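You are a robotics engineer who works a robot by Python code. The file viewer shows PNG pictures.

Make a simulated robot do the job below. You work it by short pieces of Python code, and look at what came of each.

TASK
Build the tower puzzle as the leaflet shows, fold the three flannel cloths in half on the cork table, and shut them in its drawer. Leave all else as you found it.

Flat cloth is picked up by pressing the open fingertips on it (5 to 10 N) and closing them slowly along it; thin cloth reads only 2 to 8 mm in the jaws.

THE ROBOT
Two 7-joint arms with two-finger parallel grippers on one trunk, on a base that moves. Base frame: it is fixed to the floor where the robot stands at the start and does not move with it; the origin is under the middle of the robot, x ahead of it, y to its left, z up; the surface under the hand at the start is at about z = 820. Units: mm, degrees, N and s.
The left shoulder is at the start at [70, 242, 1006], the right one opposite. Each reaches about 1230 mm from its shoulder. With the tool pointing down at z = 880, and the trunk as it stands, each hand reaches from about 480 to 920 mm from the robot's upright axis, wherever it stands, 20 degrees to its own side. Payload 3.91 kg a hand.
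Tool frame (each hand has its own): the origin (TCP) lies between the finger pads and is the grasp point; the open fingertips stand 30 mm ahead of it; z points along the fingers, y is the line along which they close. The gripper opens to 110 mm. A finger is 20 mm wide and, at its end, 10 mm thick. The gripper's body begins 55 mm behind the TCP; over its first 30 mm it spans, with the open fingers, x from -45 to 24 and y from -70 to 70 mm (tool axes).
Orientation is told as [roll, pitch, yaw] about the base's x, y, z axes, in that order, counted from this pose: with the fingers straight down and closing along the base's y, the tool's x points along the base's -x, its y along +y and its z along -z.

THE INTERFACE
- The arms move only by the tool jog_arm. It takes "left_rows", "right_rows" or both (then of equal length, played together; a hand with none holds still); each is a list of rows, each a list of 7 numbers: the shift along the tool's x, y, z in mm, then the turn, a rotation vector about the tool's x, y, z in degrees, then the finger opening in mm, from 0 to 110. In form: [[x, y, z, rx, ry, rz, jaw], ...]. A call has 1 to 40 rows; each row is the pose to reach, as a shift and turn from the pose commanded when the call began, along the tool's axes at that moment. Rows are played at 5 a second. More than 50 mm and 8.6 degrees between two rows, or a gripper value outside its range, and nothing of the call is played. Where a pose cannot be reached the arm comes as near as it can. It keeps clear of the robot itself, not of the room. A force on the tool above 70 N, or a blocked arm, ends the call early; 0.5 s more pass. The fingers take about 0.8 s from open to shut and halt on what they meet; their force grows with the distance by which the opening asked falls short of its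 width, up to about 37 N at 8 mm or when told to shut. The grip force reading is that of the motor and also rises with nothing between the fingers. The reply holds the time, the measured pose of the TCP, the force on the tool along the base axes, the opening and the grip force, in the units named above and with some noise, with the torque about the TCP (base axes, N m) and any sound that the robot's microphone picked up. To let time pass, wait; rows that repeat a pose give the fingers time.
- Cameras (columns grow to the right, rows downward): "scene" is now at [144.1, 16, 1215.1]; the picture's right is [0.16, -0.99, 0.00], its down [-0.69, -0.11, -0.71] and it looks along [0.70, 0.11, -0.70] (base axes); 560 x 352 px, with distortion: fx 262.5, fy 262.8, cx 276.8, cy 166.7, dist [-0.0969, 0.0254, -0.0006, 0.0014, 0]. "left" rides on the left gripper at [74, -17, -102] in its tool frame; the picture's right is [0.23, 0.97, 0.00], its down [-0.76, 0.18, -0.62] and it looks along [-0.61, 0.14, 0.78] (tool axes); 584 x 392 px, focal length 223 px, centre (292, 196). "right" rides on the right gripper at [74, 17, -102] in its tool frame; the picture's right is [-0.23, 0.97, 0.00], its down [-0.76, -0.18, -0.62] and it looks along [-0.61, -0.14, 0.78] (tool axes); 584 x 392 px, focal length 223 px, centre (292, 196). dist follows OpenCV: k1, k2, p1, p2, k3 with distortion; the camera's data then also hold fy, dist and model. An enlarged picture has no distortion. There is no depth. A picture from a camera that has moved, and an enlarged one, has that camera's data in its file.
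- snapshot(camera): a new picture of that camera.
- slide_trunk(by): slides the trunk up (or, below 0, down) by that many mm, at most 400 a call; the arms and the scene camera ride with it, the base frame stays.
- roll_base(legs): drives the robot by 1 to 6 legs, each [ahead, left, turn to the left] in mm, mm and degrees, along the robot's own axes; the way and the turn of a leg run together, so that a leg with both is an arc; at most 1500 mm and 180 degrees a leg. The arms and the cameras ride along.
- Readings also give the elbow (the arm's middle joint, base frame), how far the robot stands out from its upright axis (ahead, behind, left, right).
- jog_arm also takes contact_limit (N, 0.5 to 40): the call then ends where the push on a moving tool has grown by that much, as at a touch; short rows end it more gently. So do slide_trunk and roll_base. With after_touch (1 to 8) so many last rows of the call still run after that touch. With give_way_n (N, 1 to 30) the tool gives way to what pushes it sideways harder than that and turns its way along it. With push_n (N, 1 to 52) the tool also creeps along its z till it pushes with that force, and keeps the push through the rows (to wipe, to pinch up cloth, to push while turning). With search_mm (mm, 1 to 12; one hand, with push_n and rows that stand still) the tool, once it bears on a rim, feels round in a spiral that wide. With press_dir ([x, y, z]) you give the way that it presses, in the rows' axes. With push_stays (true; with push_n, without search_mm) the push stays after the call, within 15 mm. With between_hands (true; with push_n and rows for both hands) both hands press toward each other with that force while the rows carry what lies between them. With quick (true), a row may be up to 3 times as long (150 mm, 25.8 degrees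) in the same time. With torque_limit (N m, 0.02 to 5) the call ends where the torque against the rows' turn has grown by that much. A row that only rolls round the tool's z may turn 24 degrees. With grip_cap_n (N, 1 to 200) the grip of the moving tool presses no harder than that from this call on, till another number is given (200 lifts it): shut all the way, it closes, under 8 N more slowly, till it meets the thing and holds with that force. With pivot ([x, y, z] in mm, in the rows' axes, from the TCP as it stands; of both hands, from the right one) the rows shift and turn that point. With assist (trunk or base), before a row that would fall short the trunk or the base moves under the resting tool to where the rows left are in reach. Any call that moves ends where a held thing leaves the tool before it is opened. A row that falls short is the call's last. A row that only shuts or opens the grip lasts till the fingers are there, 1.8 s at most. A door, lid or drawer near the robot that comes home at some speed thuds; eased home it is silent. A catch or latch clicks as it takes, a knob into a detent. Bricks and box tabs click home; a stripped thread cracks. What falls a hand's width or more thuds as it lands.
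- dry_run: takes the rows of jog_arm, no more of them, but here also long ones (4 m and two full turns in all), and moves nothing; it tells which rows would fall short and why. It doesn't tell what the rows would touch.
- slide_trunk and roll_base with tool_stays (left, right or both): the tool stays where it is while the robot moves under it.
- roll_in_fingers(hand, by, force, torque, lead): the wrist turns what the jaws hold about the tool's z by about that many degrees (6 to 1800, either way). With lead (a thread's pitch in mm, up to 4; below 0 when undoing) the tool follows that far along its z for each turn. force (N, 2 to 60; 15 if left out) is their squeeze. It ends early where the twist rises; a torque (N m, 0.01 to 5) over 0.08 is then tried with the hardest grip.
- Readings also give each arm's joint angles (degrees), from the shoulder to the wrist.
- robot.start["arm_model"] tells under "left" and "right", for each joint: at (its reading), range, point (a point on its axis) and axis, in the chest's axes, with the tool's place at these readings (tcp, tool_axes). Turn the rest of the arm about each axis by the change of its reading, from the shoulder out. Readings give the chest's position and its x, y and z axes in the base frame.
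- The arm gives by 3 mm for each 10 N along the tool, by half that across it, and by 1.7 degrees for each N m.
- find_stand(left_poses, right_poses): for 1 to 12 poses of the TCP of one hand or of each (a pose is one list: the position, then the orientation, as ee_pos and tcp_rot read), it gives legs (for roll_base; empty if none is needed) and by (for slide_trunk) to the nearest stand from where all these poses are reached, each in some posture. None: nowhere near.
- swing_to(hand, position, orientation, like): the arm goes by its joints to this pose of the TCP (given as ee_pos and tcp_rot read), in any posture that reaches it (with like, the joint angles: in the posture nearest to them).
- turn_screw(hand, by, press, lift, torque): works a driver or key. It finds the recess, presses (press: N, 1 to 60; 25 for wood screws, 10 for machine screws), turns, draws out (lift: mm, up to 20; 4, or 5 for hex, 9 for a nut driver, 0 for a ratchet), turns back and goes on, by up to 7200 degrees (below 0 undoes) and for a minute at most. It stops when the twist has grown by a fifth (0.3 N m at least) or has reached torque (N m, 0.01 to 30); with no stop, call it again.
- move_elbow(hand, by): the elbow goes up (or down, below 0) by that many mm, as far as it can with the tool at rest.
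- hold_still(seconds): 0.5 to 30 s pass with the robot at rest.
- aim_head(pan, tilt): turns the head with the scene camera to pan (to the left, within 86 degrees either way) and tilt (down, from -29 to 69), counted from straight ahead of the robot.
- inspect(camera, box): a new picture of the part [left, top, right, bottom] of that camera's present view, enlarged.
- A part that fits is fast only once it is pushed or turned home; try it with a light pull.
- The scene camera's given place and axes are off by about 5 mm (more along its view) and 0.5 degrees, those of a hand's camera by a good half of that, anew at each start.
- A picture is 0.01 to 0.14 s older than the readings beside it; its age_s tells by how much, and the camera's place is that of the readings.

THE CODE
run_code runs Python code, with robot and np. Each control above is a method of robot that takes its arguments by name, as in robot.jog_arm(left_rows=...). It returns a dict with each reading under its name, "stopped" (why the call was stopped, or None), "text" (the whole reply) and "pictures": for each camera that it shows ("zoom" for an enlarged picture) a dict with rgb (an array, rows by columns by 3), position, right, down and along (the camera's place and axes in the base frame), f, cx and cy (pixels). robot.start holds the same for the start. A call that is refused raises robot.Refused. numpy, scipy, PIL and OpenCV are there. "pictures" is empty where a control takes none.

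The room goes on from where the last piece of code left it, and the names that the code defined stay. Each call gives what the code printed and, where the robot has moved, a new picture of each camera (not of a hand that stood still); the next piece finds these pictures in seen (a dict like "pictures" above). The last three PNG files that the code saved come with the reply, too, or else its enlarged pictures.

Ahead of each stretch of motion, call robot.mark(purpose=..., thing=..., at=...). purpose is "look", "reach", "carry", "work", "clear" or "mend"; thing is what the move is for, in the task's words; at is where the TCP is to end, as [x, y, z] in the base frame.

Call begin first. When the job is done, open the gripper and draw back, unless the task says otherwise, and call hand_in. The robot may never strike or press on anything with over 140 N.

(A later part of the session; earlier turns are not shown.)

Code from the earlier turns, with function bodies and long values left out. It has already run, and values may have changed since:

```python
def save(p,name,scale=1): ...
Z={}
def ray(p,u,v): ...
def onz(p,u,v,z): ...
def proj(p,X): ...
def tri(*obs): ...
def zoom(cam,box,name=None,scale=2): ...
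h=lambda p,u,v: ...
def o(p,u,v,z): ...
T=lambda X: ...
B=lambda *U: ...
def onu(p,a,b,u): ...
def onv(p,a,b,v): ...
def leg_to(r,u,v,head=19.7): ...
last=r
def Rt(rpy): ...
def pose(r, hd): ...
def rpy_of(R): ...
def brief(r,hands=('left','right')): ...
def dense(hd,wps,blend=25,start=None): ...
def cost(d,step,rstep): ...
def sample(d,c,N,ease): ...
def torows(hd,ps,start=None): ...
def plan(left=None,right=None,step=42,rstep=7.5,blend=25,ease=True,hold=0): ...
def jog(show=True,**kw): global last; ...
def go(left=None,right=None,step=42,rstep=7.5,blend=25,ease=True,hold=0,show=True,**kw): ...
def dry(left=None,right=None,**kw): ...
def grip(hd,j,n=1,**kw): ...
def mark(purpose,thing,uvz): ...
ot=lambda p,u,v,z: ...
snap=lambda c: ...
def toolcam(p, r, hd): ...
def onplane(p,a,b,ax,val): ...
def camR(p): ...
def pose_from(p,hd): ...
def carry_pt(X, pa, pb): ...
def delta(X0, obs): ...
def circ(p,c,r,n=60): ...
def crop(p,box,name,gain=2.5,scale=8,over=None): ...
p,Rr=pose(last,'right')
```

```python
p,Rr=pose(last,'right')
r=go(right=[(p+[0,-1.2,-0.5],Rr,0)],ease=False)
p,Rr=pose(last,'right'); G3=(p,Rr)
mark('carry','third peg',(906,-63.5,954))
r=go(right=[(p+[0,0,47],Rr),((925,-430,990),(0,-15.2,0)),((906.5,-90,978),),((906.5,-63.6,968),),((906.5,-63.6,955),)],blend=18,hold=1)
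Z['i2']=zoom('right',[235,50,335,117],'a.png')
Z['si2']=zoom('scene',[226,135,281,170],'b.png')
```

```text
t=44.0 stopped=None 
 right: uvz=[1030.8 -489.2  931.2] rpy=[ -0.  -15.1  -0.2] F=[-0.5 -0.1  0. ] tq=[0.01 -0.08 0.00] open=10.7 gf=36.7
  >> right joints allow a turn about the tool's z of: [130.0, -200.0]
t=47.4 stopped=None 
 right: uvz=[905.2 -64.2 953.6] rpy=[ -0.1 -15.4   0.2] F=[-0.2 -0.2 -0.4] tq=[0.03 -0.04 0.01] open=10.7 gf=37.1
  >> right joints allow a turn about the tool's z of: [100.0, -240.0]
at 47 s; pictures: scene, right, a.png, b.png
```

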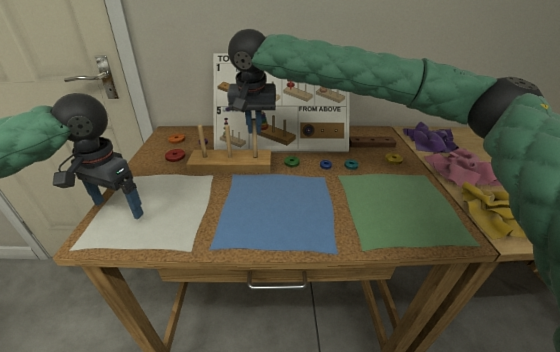

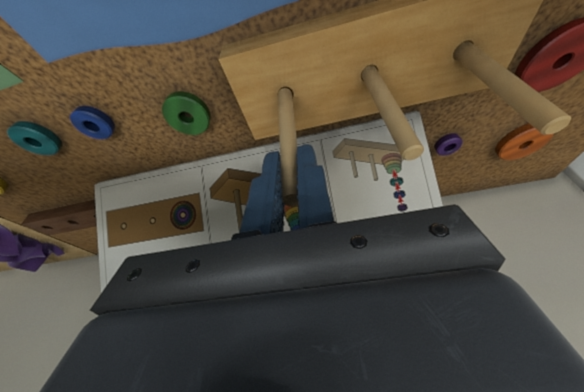

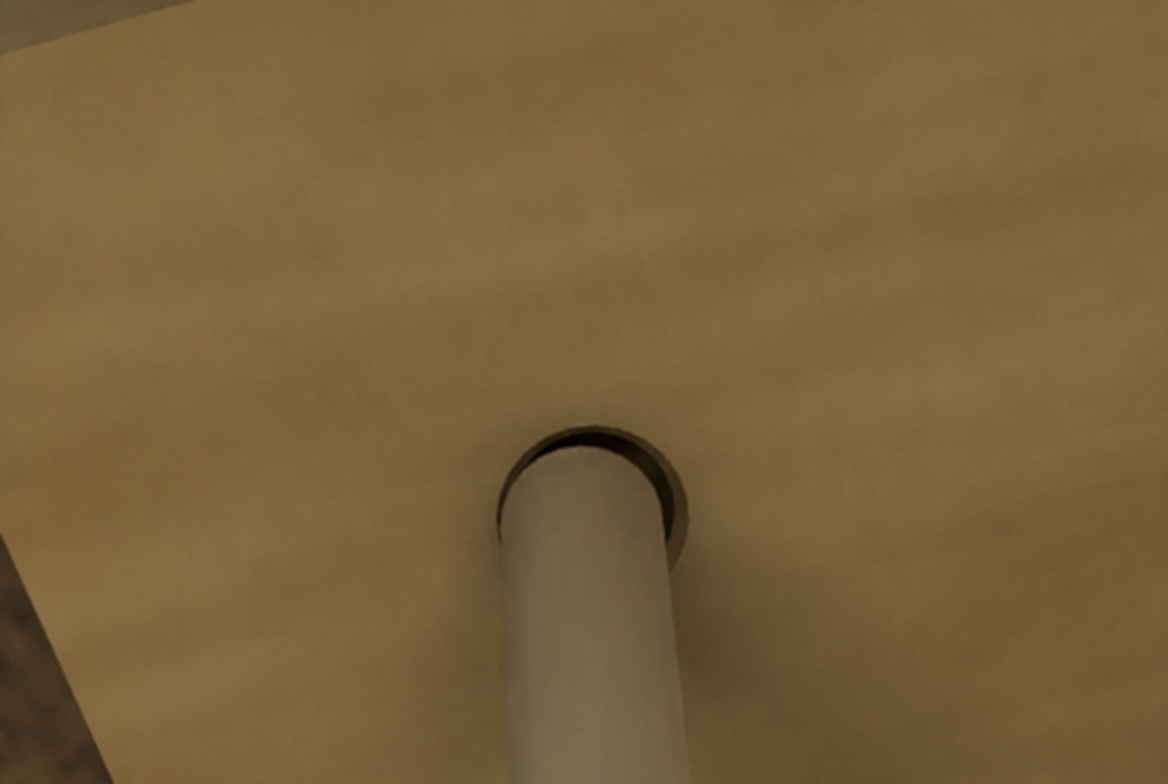

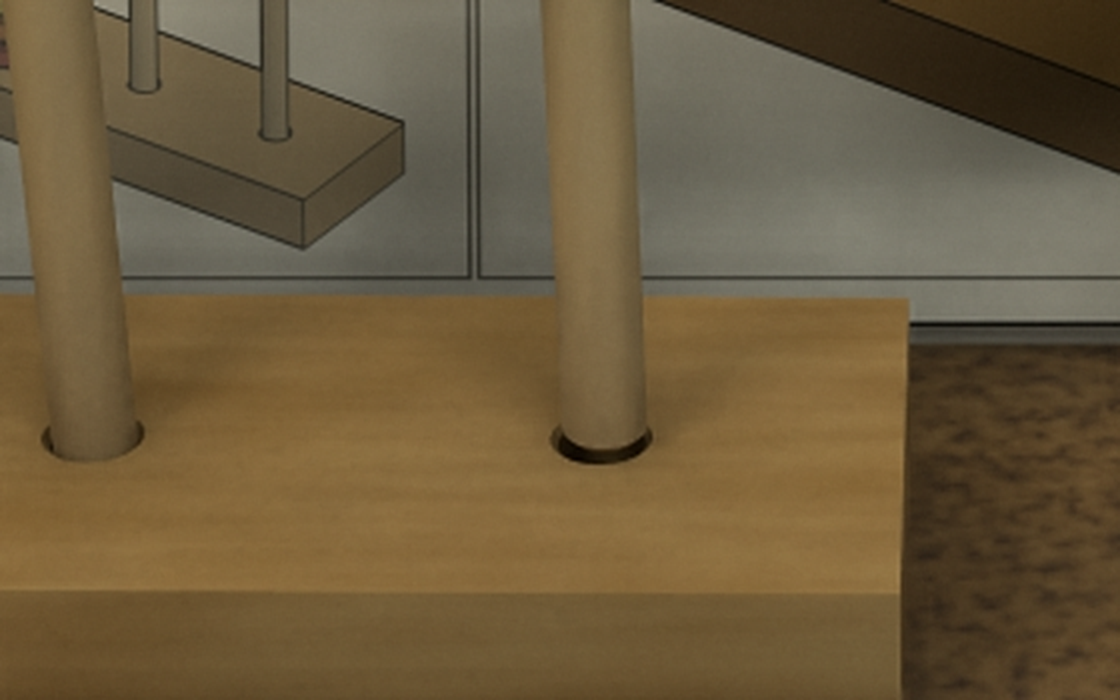

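```python
d,_=delta([910,-63,845],[(Z['i2'],(593,521),(583,522)),(Z['si2'],(602,439),(603,428))]);print(d)
p,Rr=pose(last,'right')
mark('work','third peg',(906,-63.6,934))
r=go(right=[(p+[0.9,0.6,-1.5],Rr),(p+[0.9,0.6,-34],Rr)],step=3,blend=1,ease=False,contact_limit=18)
Z['discsR2']=zoom('right',[0,70,230,190],'a.png')
```

```text
[-1.7 -0.4  2.9]
t=50.2 stopped=stopped in row 12 (right hand): the force on the tool changed by as much as was asked; the commanded pose now lies on the row's line, as far along as the tool got 
 right: uvz=[906.3 -63.2 934.1] rpy=[ -0.2 -15.6   0.2] F=[ 0.5 -0.1  1.6] tq=[0.02 -0.15 0.00] open=10.7 gf=37.3
  >> right joints allow a turn about the tool's z of: [100.0, -240.0] | stopped in row 12 (right hand): the force on the tool changed by as much as was asked; the commanded pose now lies on the row's line, as far along as the tool got
at 50 s; pictures: scene, right, a.png
```

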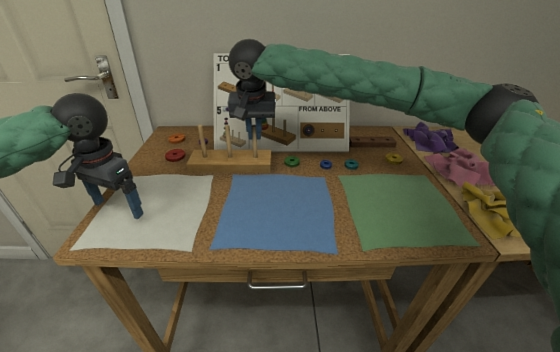

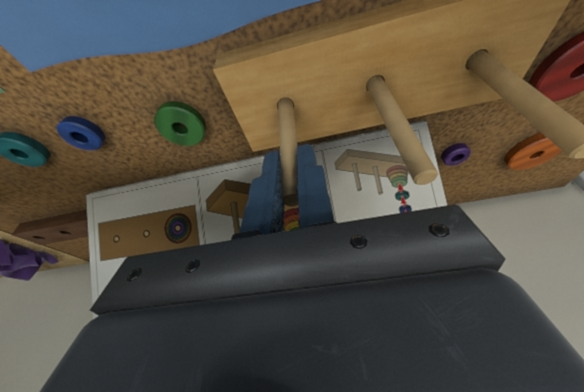

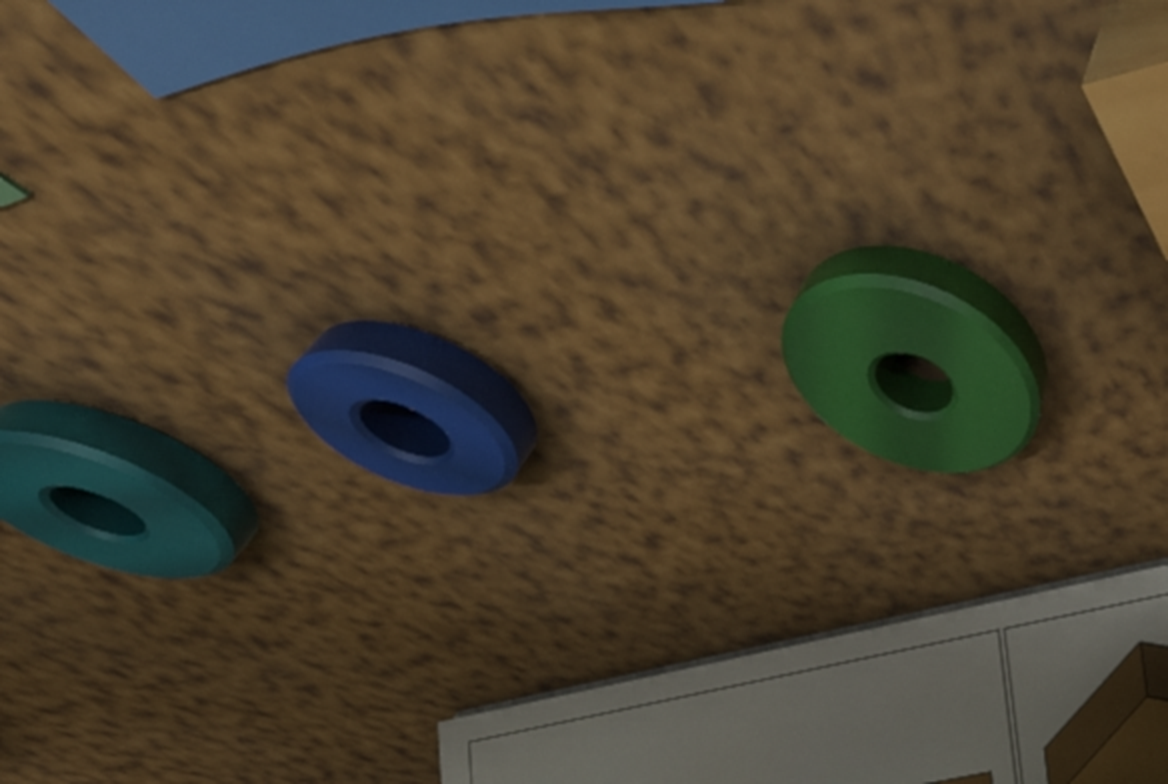

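```python
for n,c,e in (('green',(911,386),(783,345)),('blue',(401,431),(288,385)),('teal',(94,513),(236,552))):
    a=ot('discsR2',*c,832);print(n,a,2*np.linalg.norm(ot('discsR2',*e,831)-a))
mark('clear','third peg',(900,-70,990))
r=grip('right',32,show=False)
p,Rr=pose(last,'right')
mark('reach','red disc',(950,185,885))
r=go(right=[(p+[-6,0,56],(0,-15,0),32),((915,-400,960),(0,0,0),66),((935,-476.5,895),)],
     left=[((760,225,905),(0,0,-12),100),((950,185,905),(0,0,0),78),((950,185,885),)],blend=30)
Z['red1']=zoom('left',[200,60,400,200],'a.png')
Z['yel1']=zoom('right',[190,40,390,180],'b.png')
Z['sc']=zoom('scene',[150,100,280,182],'c.png')
```

```text
green [ 916.5 -167.7  832. ] 42.61303666865614
blue [ 901.5 -263.3  832. ] 32.56785809417117
teal [ 902.6 -336.7  832. ] 40.308303217528014
t=55.2 stopped=None 
 left: uvz=[949.  184.2 886.5] rpy=[ 0.2  0.1 -0.1] F=[ 0.2  0.2 -0.1] tq=[-0.02 0.02 0.01] open=78.9 gf=0.0
 right: uvz=[ 935.  -476.   893.5] rpy=[0.3 0.2 0.3] F=[ 0.1 -0.  -0.1] tq=[-0.01 0.01 0.00] open=65.8 gf=0.0
  >> left joints allow a turn about the tool's z of: [210.0, -130.0] | right joints allow a turn about the tool's z of: [130.0, -210.0]
at 55 s; pictures: scene, right, left, a.png, b.png, c.png
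```

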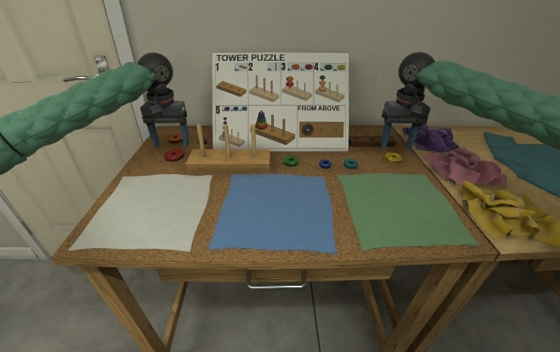

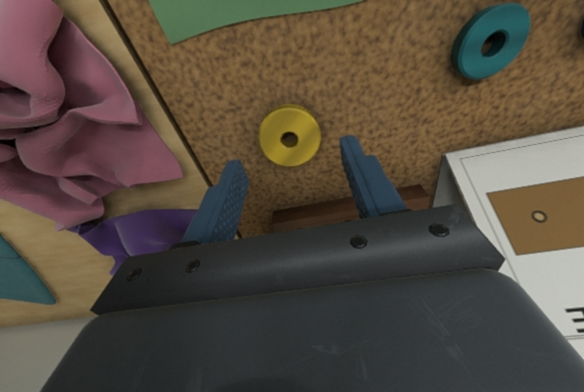

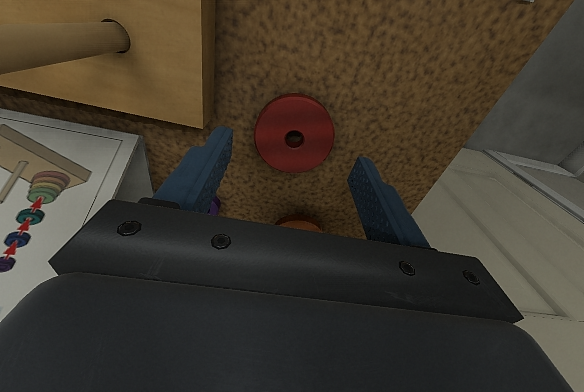

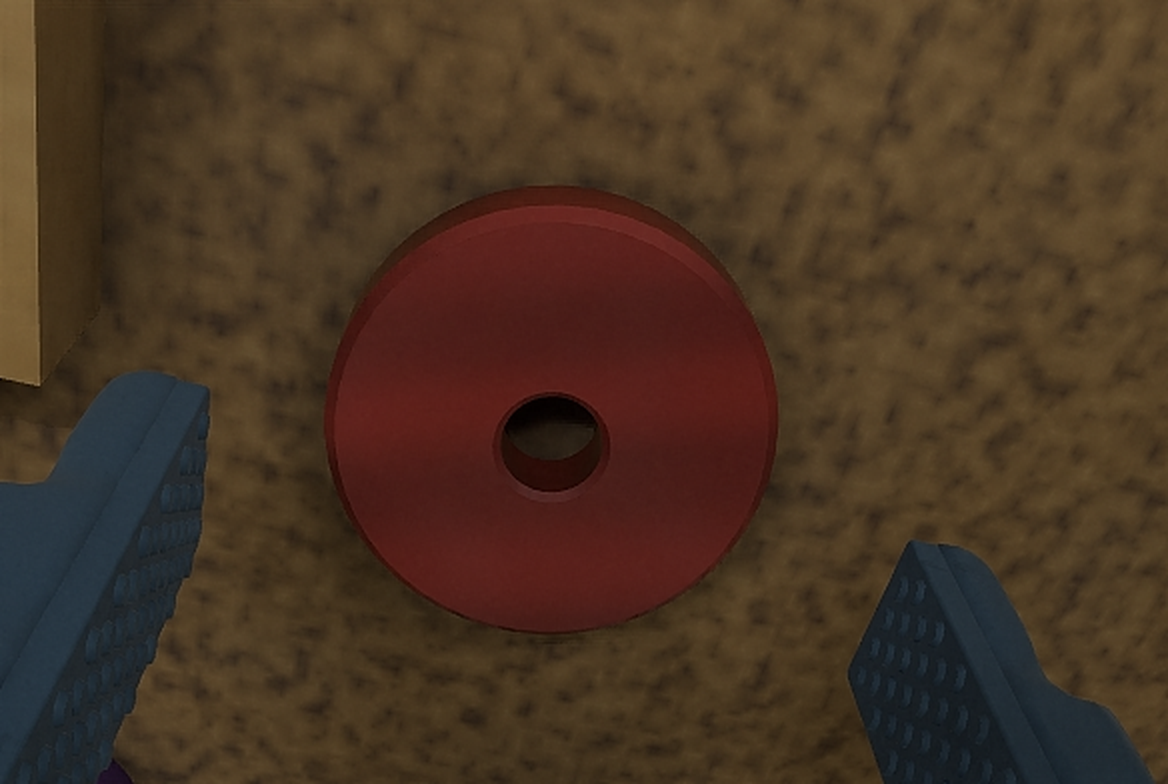

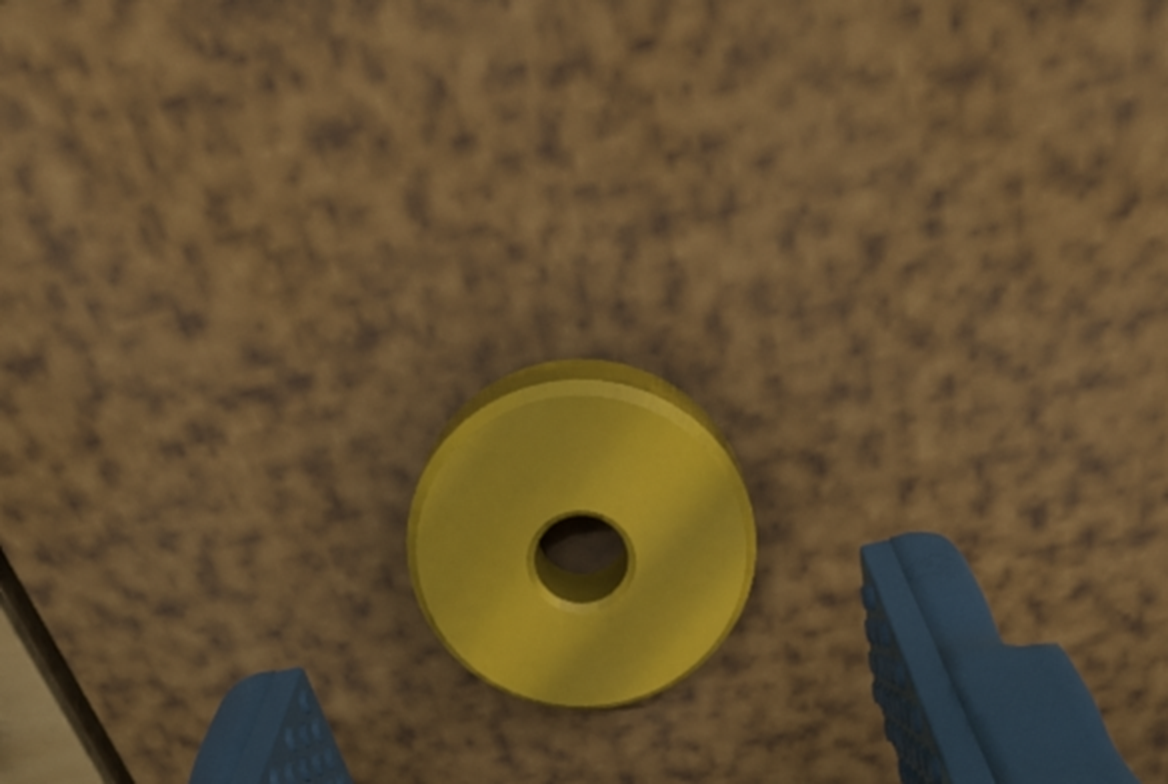

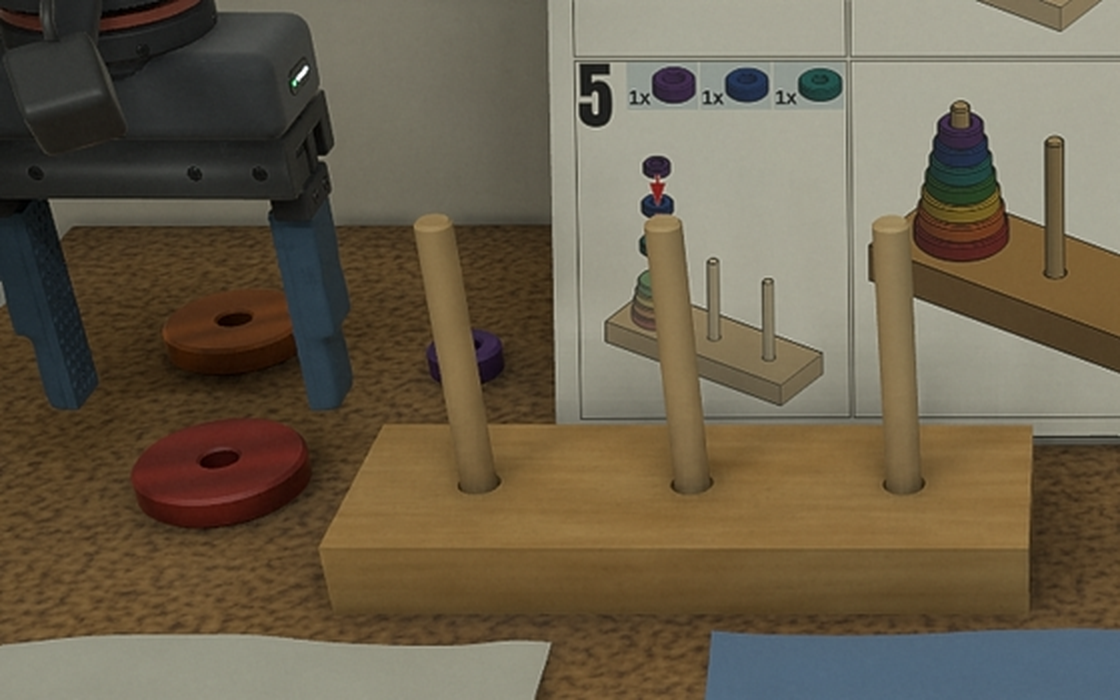

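```python
q=toolcam(Z['red1'],last,'left');print(q['position'])
print('tips',onplane(q,209/2,389/2,2,30),onplane(q,914/2,541/2,2,30))
q=toolcam(seen['left'],last,'left');print([onplane(q,a,b,0,24) for a,b in ((129,229),(220.5,241.5),(407,269),(472,278))])
q=toolcam(Z['yel1'],last,'right');print(q['position'],'tips',onplane(q,302/2,668/2,2,30),onplane(q,862/2,549/2,2,30))
red=ot('red1',552,447,832);print('red',red,2*np.linalg.norm(ot('red1',326,425,831)-red),'hole',np.linalg.norm(ot('red1',502,443,831)-ot('red1',601,443,831)))
yel=ot('yel1',582,562,832);print('yel',yel,2*np.linalg.norm(ot('yel1',408,548,831)-yel))
print('base corner',ot('red1',40,386,845),'hole1',T(onz(seen['left'],117,35,845)))
print(tri(h(Z['red1'],552,447),h(Z['i1'],983,211)))
```

```text
[  74.   -16.9 -102.3]
tips [ 14.1 -40.1  30. ] [14.4 42.6 30. ]
[array([ 24. , -47.6, -63.3]), array([ 24. , -24.9, -63. ]), array([ 24. ,  30.7, -63. ]), array([ 24. ,  53.9, -62.7])]
[  73.6   18.3 -103.1] tips [  9.2 -33.3  30. ] [ 9.1 33.9 30. ]
red [943.5 185.1 832. ] 60.35318437841977 hole 13.287727769717366
yel [ 933.9 -476.6  832. ] 49.00289995205443
base corner [944.1 122.7 845. ] hole1 [902.1  79.8 845. ]
(array([825.9, 490.2, 838.6]), [2.434631496019257, 2.434631496019177])
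at 55 s; pictures: none, as the robot has not moved
```

```python
mark('reach','red disc',(949.7,184.3,853.5))
r=go(left=[((949.7,184.3,853.5),(0,0,0),74)],step=14)
r=grip('left',0)
Z['redg']=zoom('left',[200,80,400,220],'c.png')
p,Rr=pose(last,'left'); Gred=p.copy()
mark('carry','red disc',(910.5,80.6,980))
r=go(left=[(p+[-3,0,60],Rr),((932,160,995),),((910.5,80.6,995),),((910.5,80.6,981),)],blend=25,hold=1)
Z['d1']=zoom('left',[200,60,400,220],'a.png')
Z['sd1']=zoom('scene',[170,103,232,150],'b.png')
```

```text
t=56.3 stopped=None 
 left: uvz=[949.9 183.5 853.7] rpy=[-0.3 -0.2 -0.1] F=[ 0.   0.  -0.2] tq=[-0.01 -0.01 0.02] open=76.0 gf=0.1
  >> left joints allow a turn about the tool's z of: [210.0, -120.0]
t=57.4 stopped=None 
 left: uvz=[949.9 183.5 853.6] rpy=[-0.2  0.  -0.1] F=[-0.3 -0.1  0.1] tq=[0.01 -0.07 0.02] open=58.6 gf=37.3
  >> left joints allow a turn about the tool's z of: [210.0, -120.0]
t=60.2 stopped=None 
 left: uvz=[910.2  81.2 981.2] rpy=[-0.2 -0.1 -0.1] F=[ 0.   0.  -0.1] tq=[-0.00 -0.01 0.00] open=58.6 gf=37.0
  >> left joints allow a turn about the tool's z of: [220.0, -110.0]
at 60 s; pictures: scene, left, c.png, a.png, b.png
```

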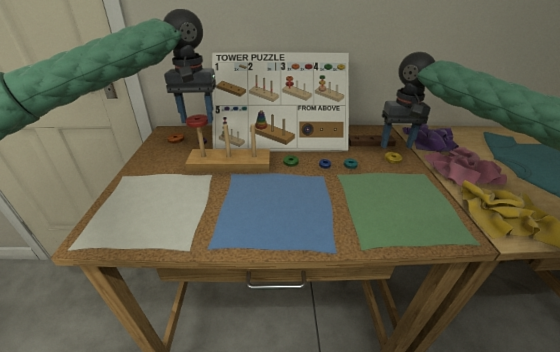

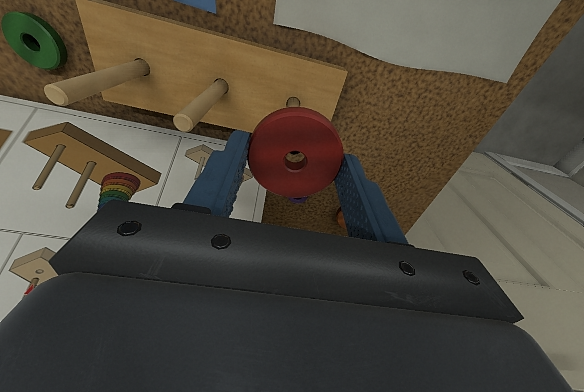

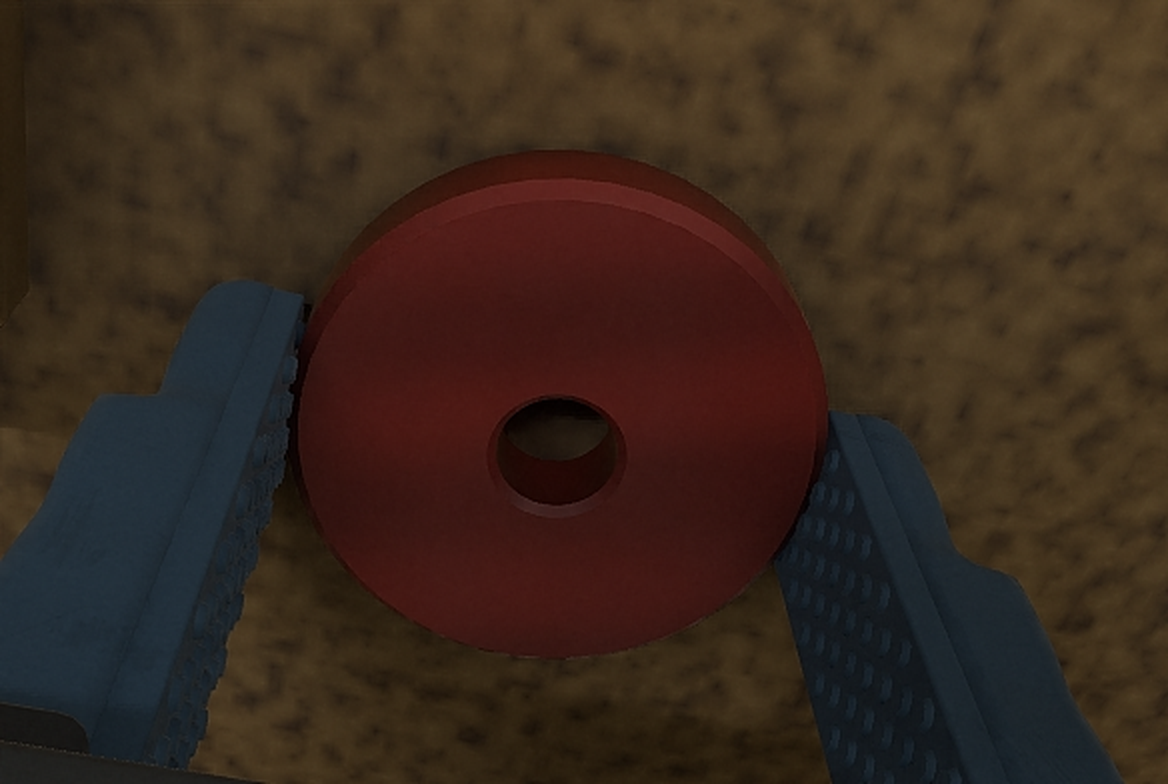

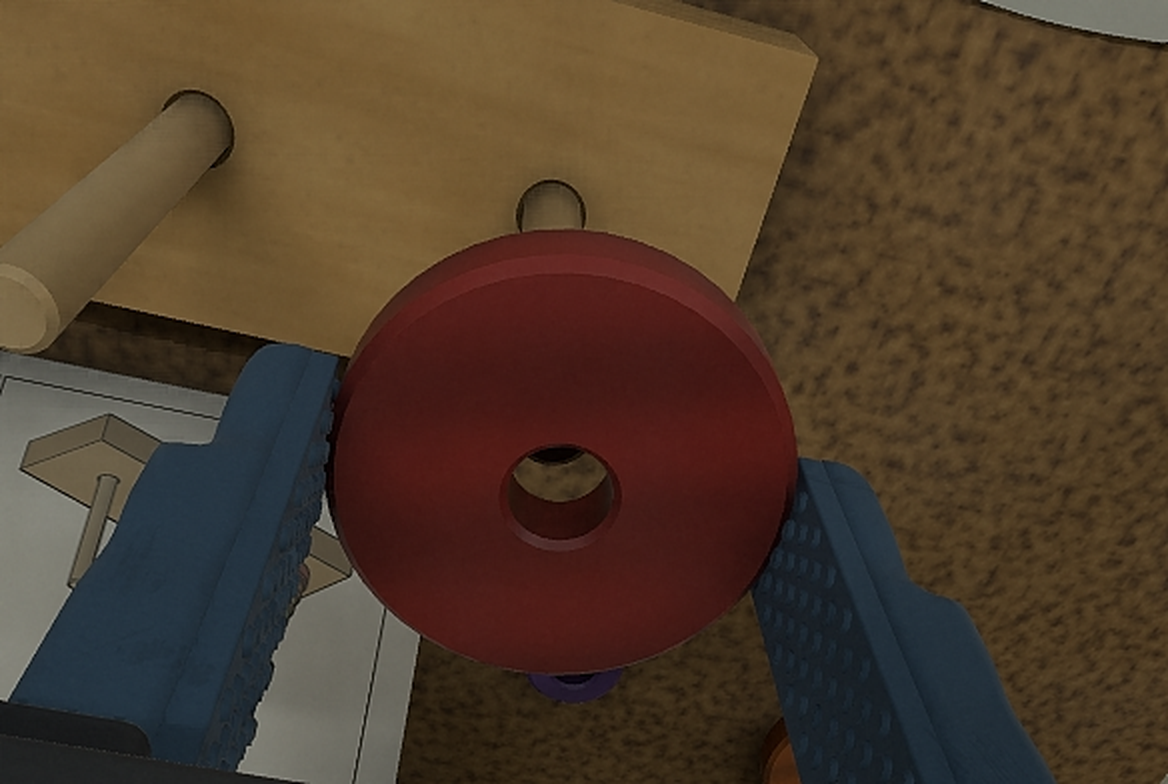

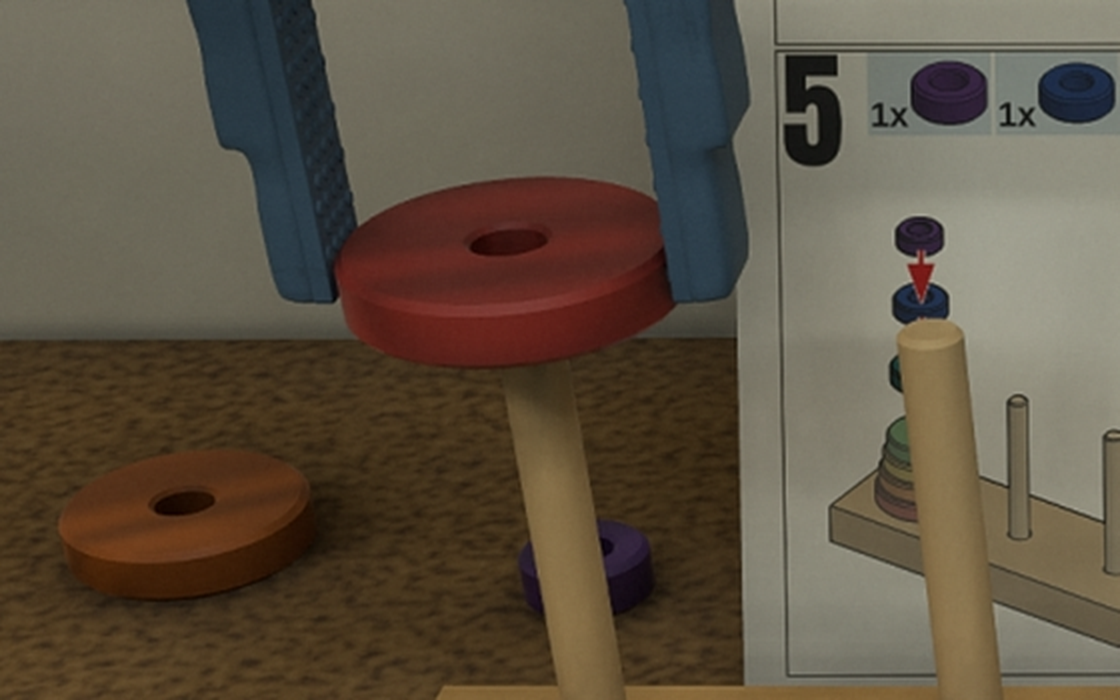

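```python
dc=ot('d1',560,497,959.6);print('disc',dc,'peg far edge',ot('d1',555,463,942),'peg foot',ot('d1',551,214,845))
print('peg2 top',T(onz(seen['left'],182.5,123,942)),'foot',ot('d1',198,128,845))
print('scene disc',onu(Z['sd1'],507/2,241/2,912.6),'peg',onu(Z['sd1'],538/2,375/2,912.6), onu(Z['sd1'],588/2,690/2,912.6))
```

```text
disc [904.6  82.2 959.6] peg far edge [909.   82.6 942. ] peg foot [902.7  80.5 845. ]
peg2 top [903.5   7.4 942. ] foot [902.7   7.8 845. ]
scene disc [912.6  86.9 959.9] peg [912.6  85.7 933.8] [912.6  87.1 867.8]
at 60 s; pictures: none, as the robot has not moved
```

```python
p,Rr=pose(last,'left')
mark('carry','red disc',(909.2,80.2,890))
r=go(left=[(p+[-0.9,-0.9,-3],Rr),((p[0]-1.1,p[1]-1.1,890),Rr)],step=5,blend=1,ease=False,contact_limit=6)
Z['sd2']=zoom('scene',[160,105,260,180],'b.png')
```

```text
t=64.4 stopped=None 
 left: uvz=[908.9  80.  889.4] rpy=[-0.2 -0.1 -0.1] F=[ 0.1 -0.  -0.3] tq=[0.02 0.00 0.01] open=58.6 gf=36.8
  >> left joints allow a turn about the tool's z of: [220.0, -110.0]
at 64 s; pictures: scene, left, b.png
```

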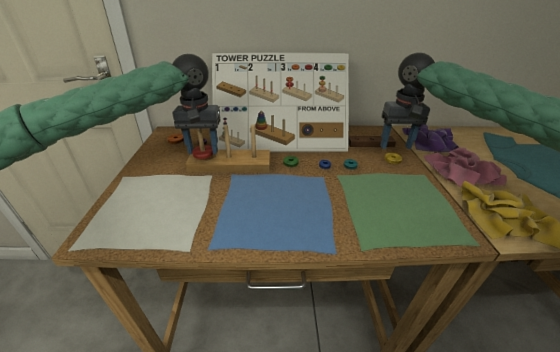

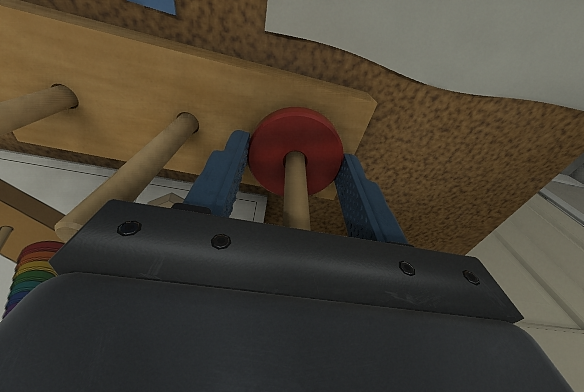

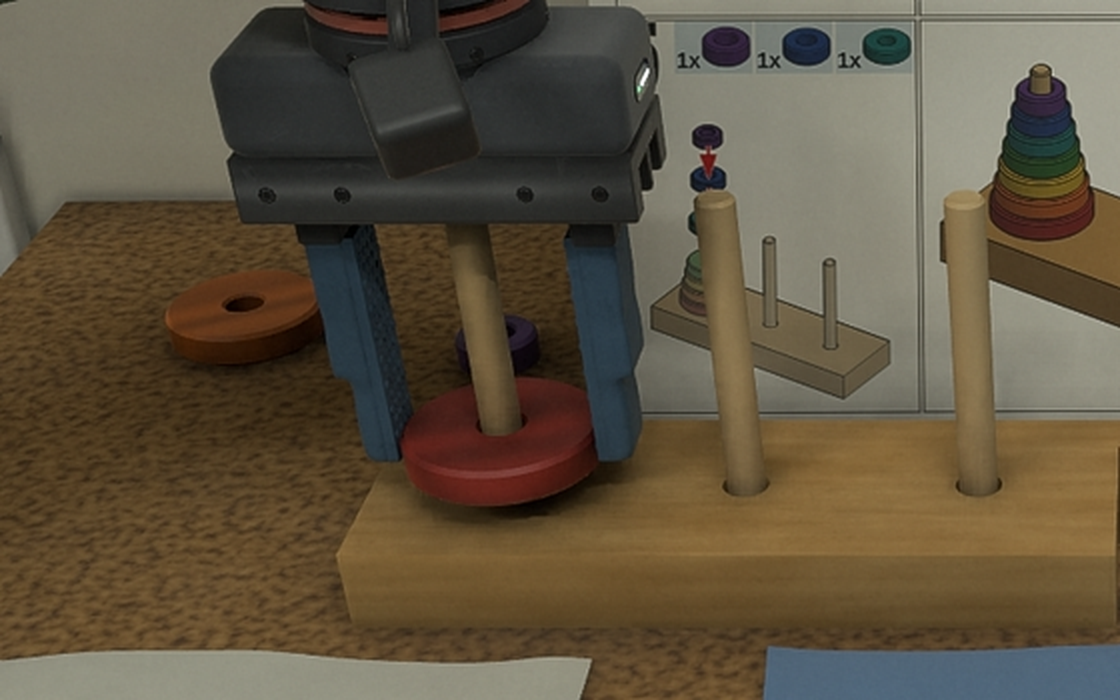

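```python
print('orange est',ot('i1',1036,514,832),ot('i4',1073,599,832))
mark('clear','red disc',(912,85,985))
r=grip('left',70,show=False)
p,Rr=pose(last,'left')
mark('reach','orange disc',(1058,214,880))
r=go(left=[(p+[0,0,100],Rr,70),((1020,185,975),(0,0,0),74),((1058,214,925),),((1058,214,880),)],blend=22)
Z['or1']=zoom('left',[200,60,400,200],'a.png')
Z['sc']=zoom('scene',[150,100,280,182],'b.png')
```

```text
orange est [1056.9  213.9  832. ] [1057.2  214.   832. ]
t=68.1 stopped=None 
 left: uvz=[1058.3  213.9  881.4] rpy=[ 0.2 -0.3 -0.1] F=[0.2 0.2 0. ] tq=[-0.02 0.02 0.02] open=73.7 gf=0.0
  >> left joints allow a turn about the tool's z of: [200.0, -140.0]
at 68 s; pictures: scene, left, a.png, b.png
```

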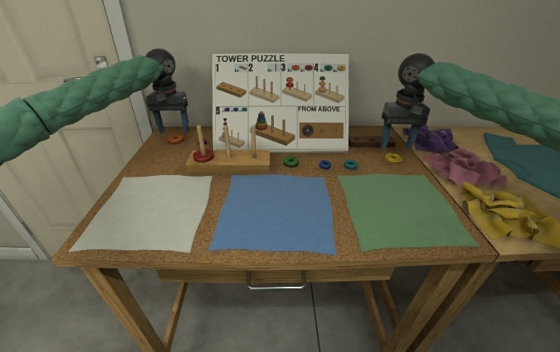

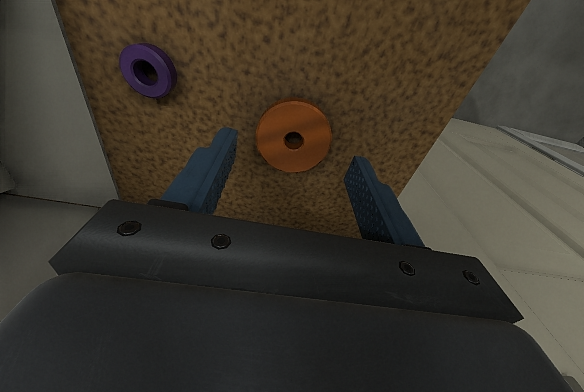

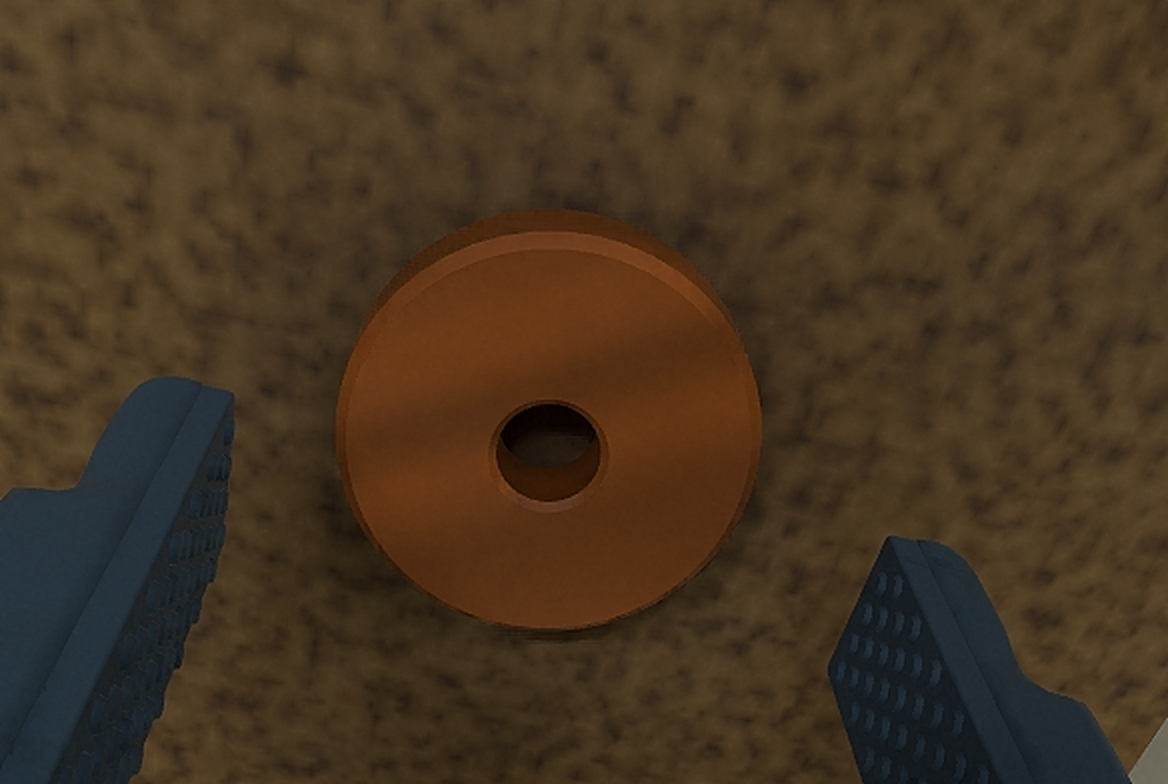

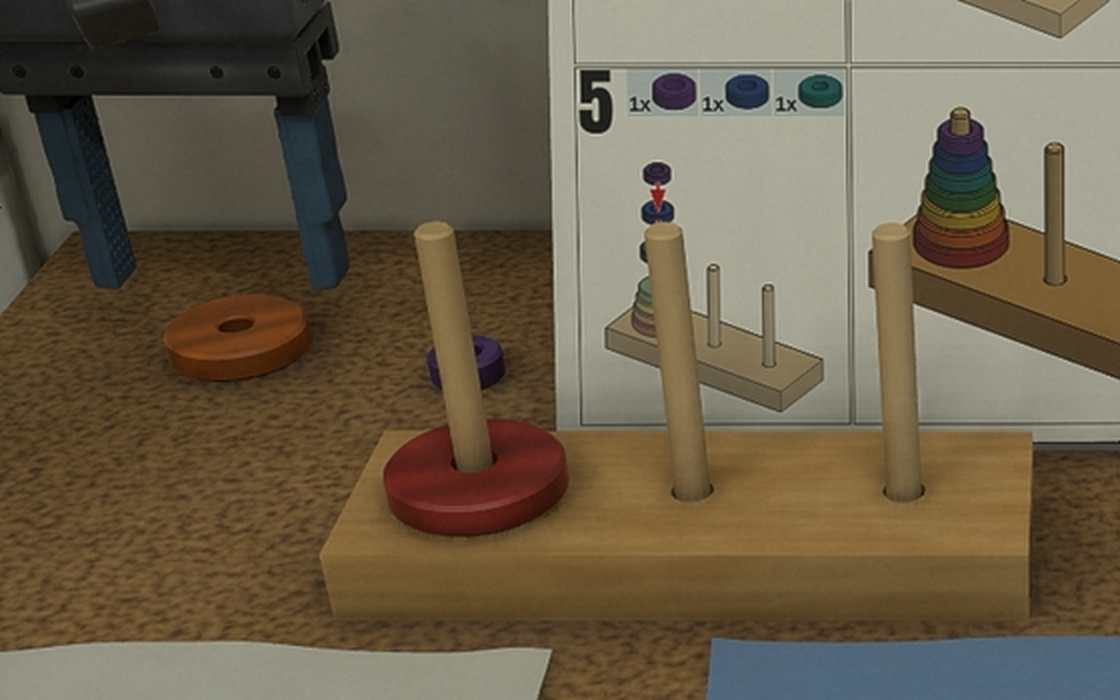

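```python
c=ot('or1',549,456,832);print(c,'purple',T(onz(seen['left'],144.5,72,832)))
tgt=c+[6.2,-1.2,0];tgt[2]=853
r=go(left=[(tgt,(0,0,0),70)],step=14)
r=grip('left',0)
Z['org']=zoom('left',[200,80,400,220],'c.png')
```

```text
[1052.2  214.1  832. ] purple [1029.   116.5  832. ]
t=69.2 stopped=None 
 left: uvz=[1057.9  212.6  852.7] rpy=[-0.   0.2  0.3] F=[ 0.4  0.4 -0.3] tq=[-0.06 0.03 0.01] open=70.8 gf=0.2
  >> left joints allow a turn about the tool's z of: [200.0, -140.0]
t=70.3 stopped=None 
 left: uvz=[1058.1  212.4  853.3] rpy=[0.1 0.3 0.3] F=[ 0.1  0.1 -0.4] tq=[-0.01 0.00 0.01] open=52.2 gf=37.0
  >> left joints allow a turn about the tool's z of: [200.0, -140.0]
at 70 s; pictures: scene, left, c.png
```

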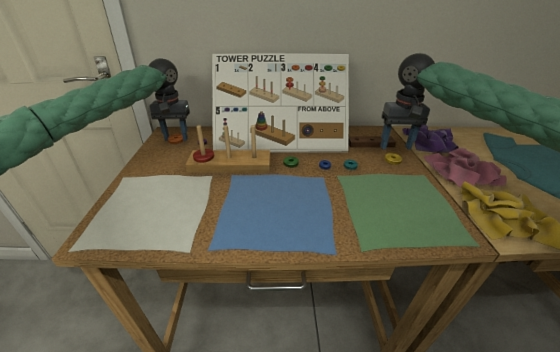

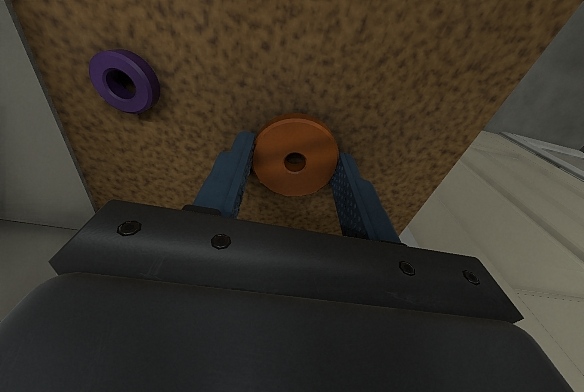

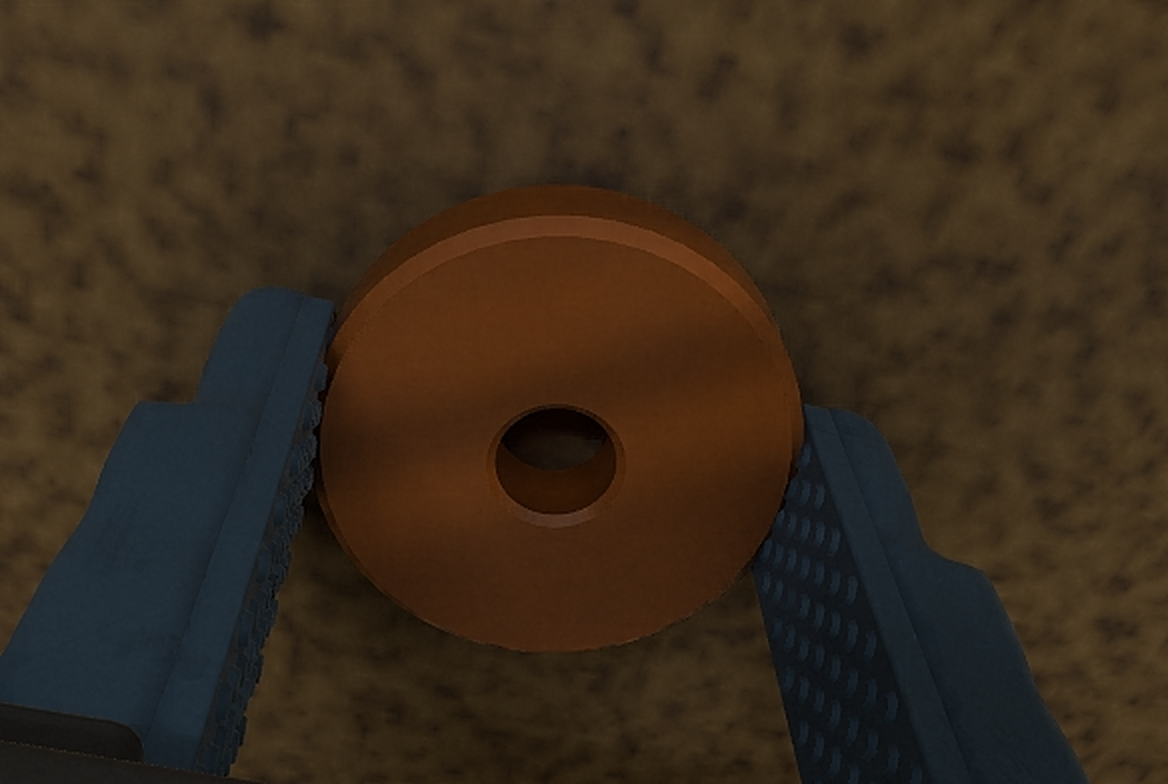

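```python
def inhand(hd,pic,u,v):
    q=dict(pic); pp,RR=pose_from(pic,hd); X=ot_(pic,u,v,832); return RR.T@(X-pp)
ot_=lambda pic,u,v,z:T(onz(pic,u/2,v/2,z))
a=inhand('left',Z['redg'],557,456);b=inhand('left',Z['org'],556,466);print(a,b)
def thread(hd,name,uv,zg,level,via,rpy=(0,0,0)):
    off=zg-820; zend=845+12*level+off
    mark('carry',name,(*uv,zend))
    p,Rr=pose(last,hd)
    go(**{hd:via(p,Rr)+[((*uv,942+off+19),rpy),((*uv,942+off+6),)]},blend=25,show=False)
    p,Rr=pose(last,hd);print('above',p)
    return go(**{hd:[((*uv,p[2]-3),rpy),((*uv,max(zend-0.6,889.5)),)]},step=5,blend=1,ease=False,contact_limit=6)
r=thread('left','orange disc',(909.1+(b[0]-a[0]),80.3),853.3,1,lambda p,Rr:[(p+[-3,0,60],Rr),((975,150,998),(0,0,0))])
Z['sd2']=zoom('scene',[160,105,260,180],'b.png')
```

```text
[ 5.7  0.8 21.4] [ 4.6  0.9 21.2]
above [908.2  80.6 980.6]
t=76.8 stopped=None 
 left: uvz=[907.5  80.1 890.4] rpy=[0.  0.  0.3] F=[0.3 0.4 1.1] tq=[0.07 0.05 -0.01] open=52.2 gf=36.6
  >> left joints allow a turn about the tool's z of: [220.0, -110.0]
at 77 s; pictures: scene, left, b.png
```

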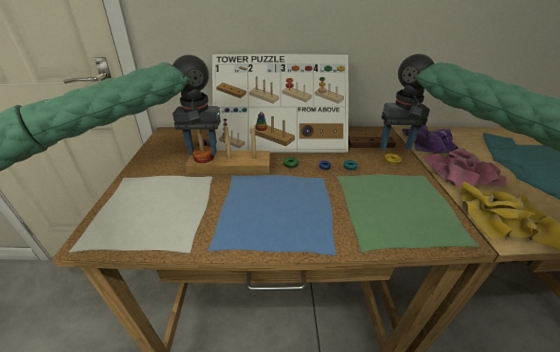

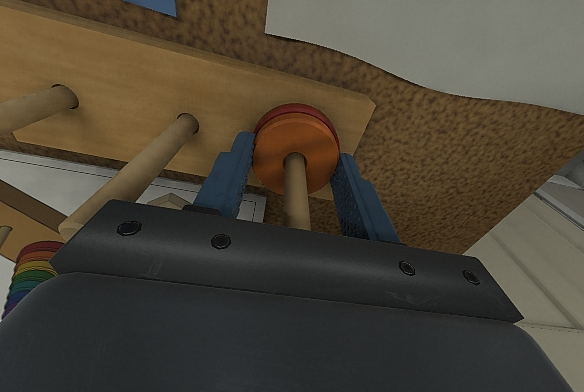

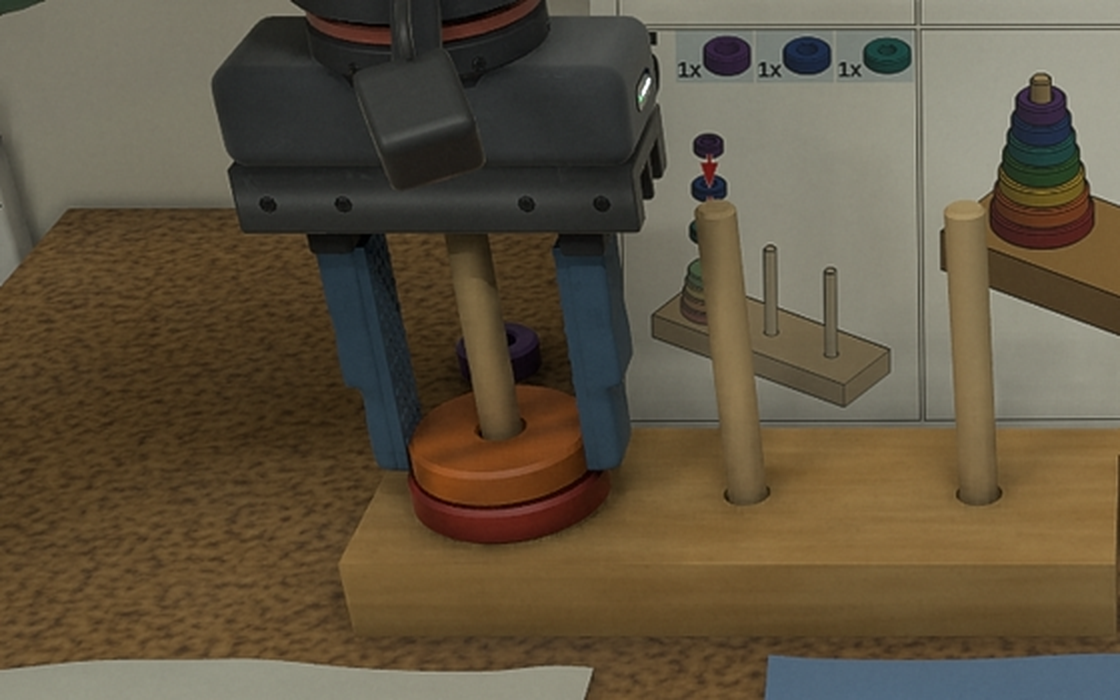

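```python
mark('clear','orange disc',(1035,190,905))
r=grip('left',66,show=False)
p,Rr=pose(last,'left')
Lw=[(p+[0,0,100],Rr,66),((965,180,980),(0,-8,-40),52),((1035,185,900),(0,-15,-90),48)]
dry(left=Lw)
r=go(left=Lw,blend=22)
mark('reach','yellow disc',(934,-476.8,853))
r=go(right=[((934.2,-476.9,853),(0,0,0),64)],step=16)
r=grip('right',0)
Z['yg']=zoom('right',[190,80,390,220],'c.png')
```

```text
every row is in reach
t=81.1 stopped=None 
 left: uvz=[1035.3  184.9  901.2] rpy=[ -0.1 -14.9 -90.1] F=[0.5 0.2 0.1] tq=[-0.05 0.05 -0.01] open=49.0 gf=0.1
  >> left joints allow a turn about the tool's z of: [110.0, -230.0]
t=82.3 stopped=None 
 right: uvz=[ 934.2 -477.2  852.9] rpy=[-0.2  0.2 -0.3] F=[ 0.1 -0.3  0.3] tq=[0.03 0.01 0.00] open=65.8 gf=0.0
  >> right joints allow a turn about the tool's z of: [130.0, -210.0]
t=83.3 stopped=None 
 right: uvz=[ 933.8 -477.5  853. ] rpy=[-0.1 -0.1 -0.3] F=[ 0.3 -0.1  0. ] tq=[0.01 0.04 0.00] open=48.4 gf=37.2
  >> right joints allow a turn about the tool's z of: [130.0, -210.0]
at 83 s; pictures: scene, right, left, c.png
```

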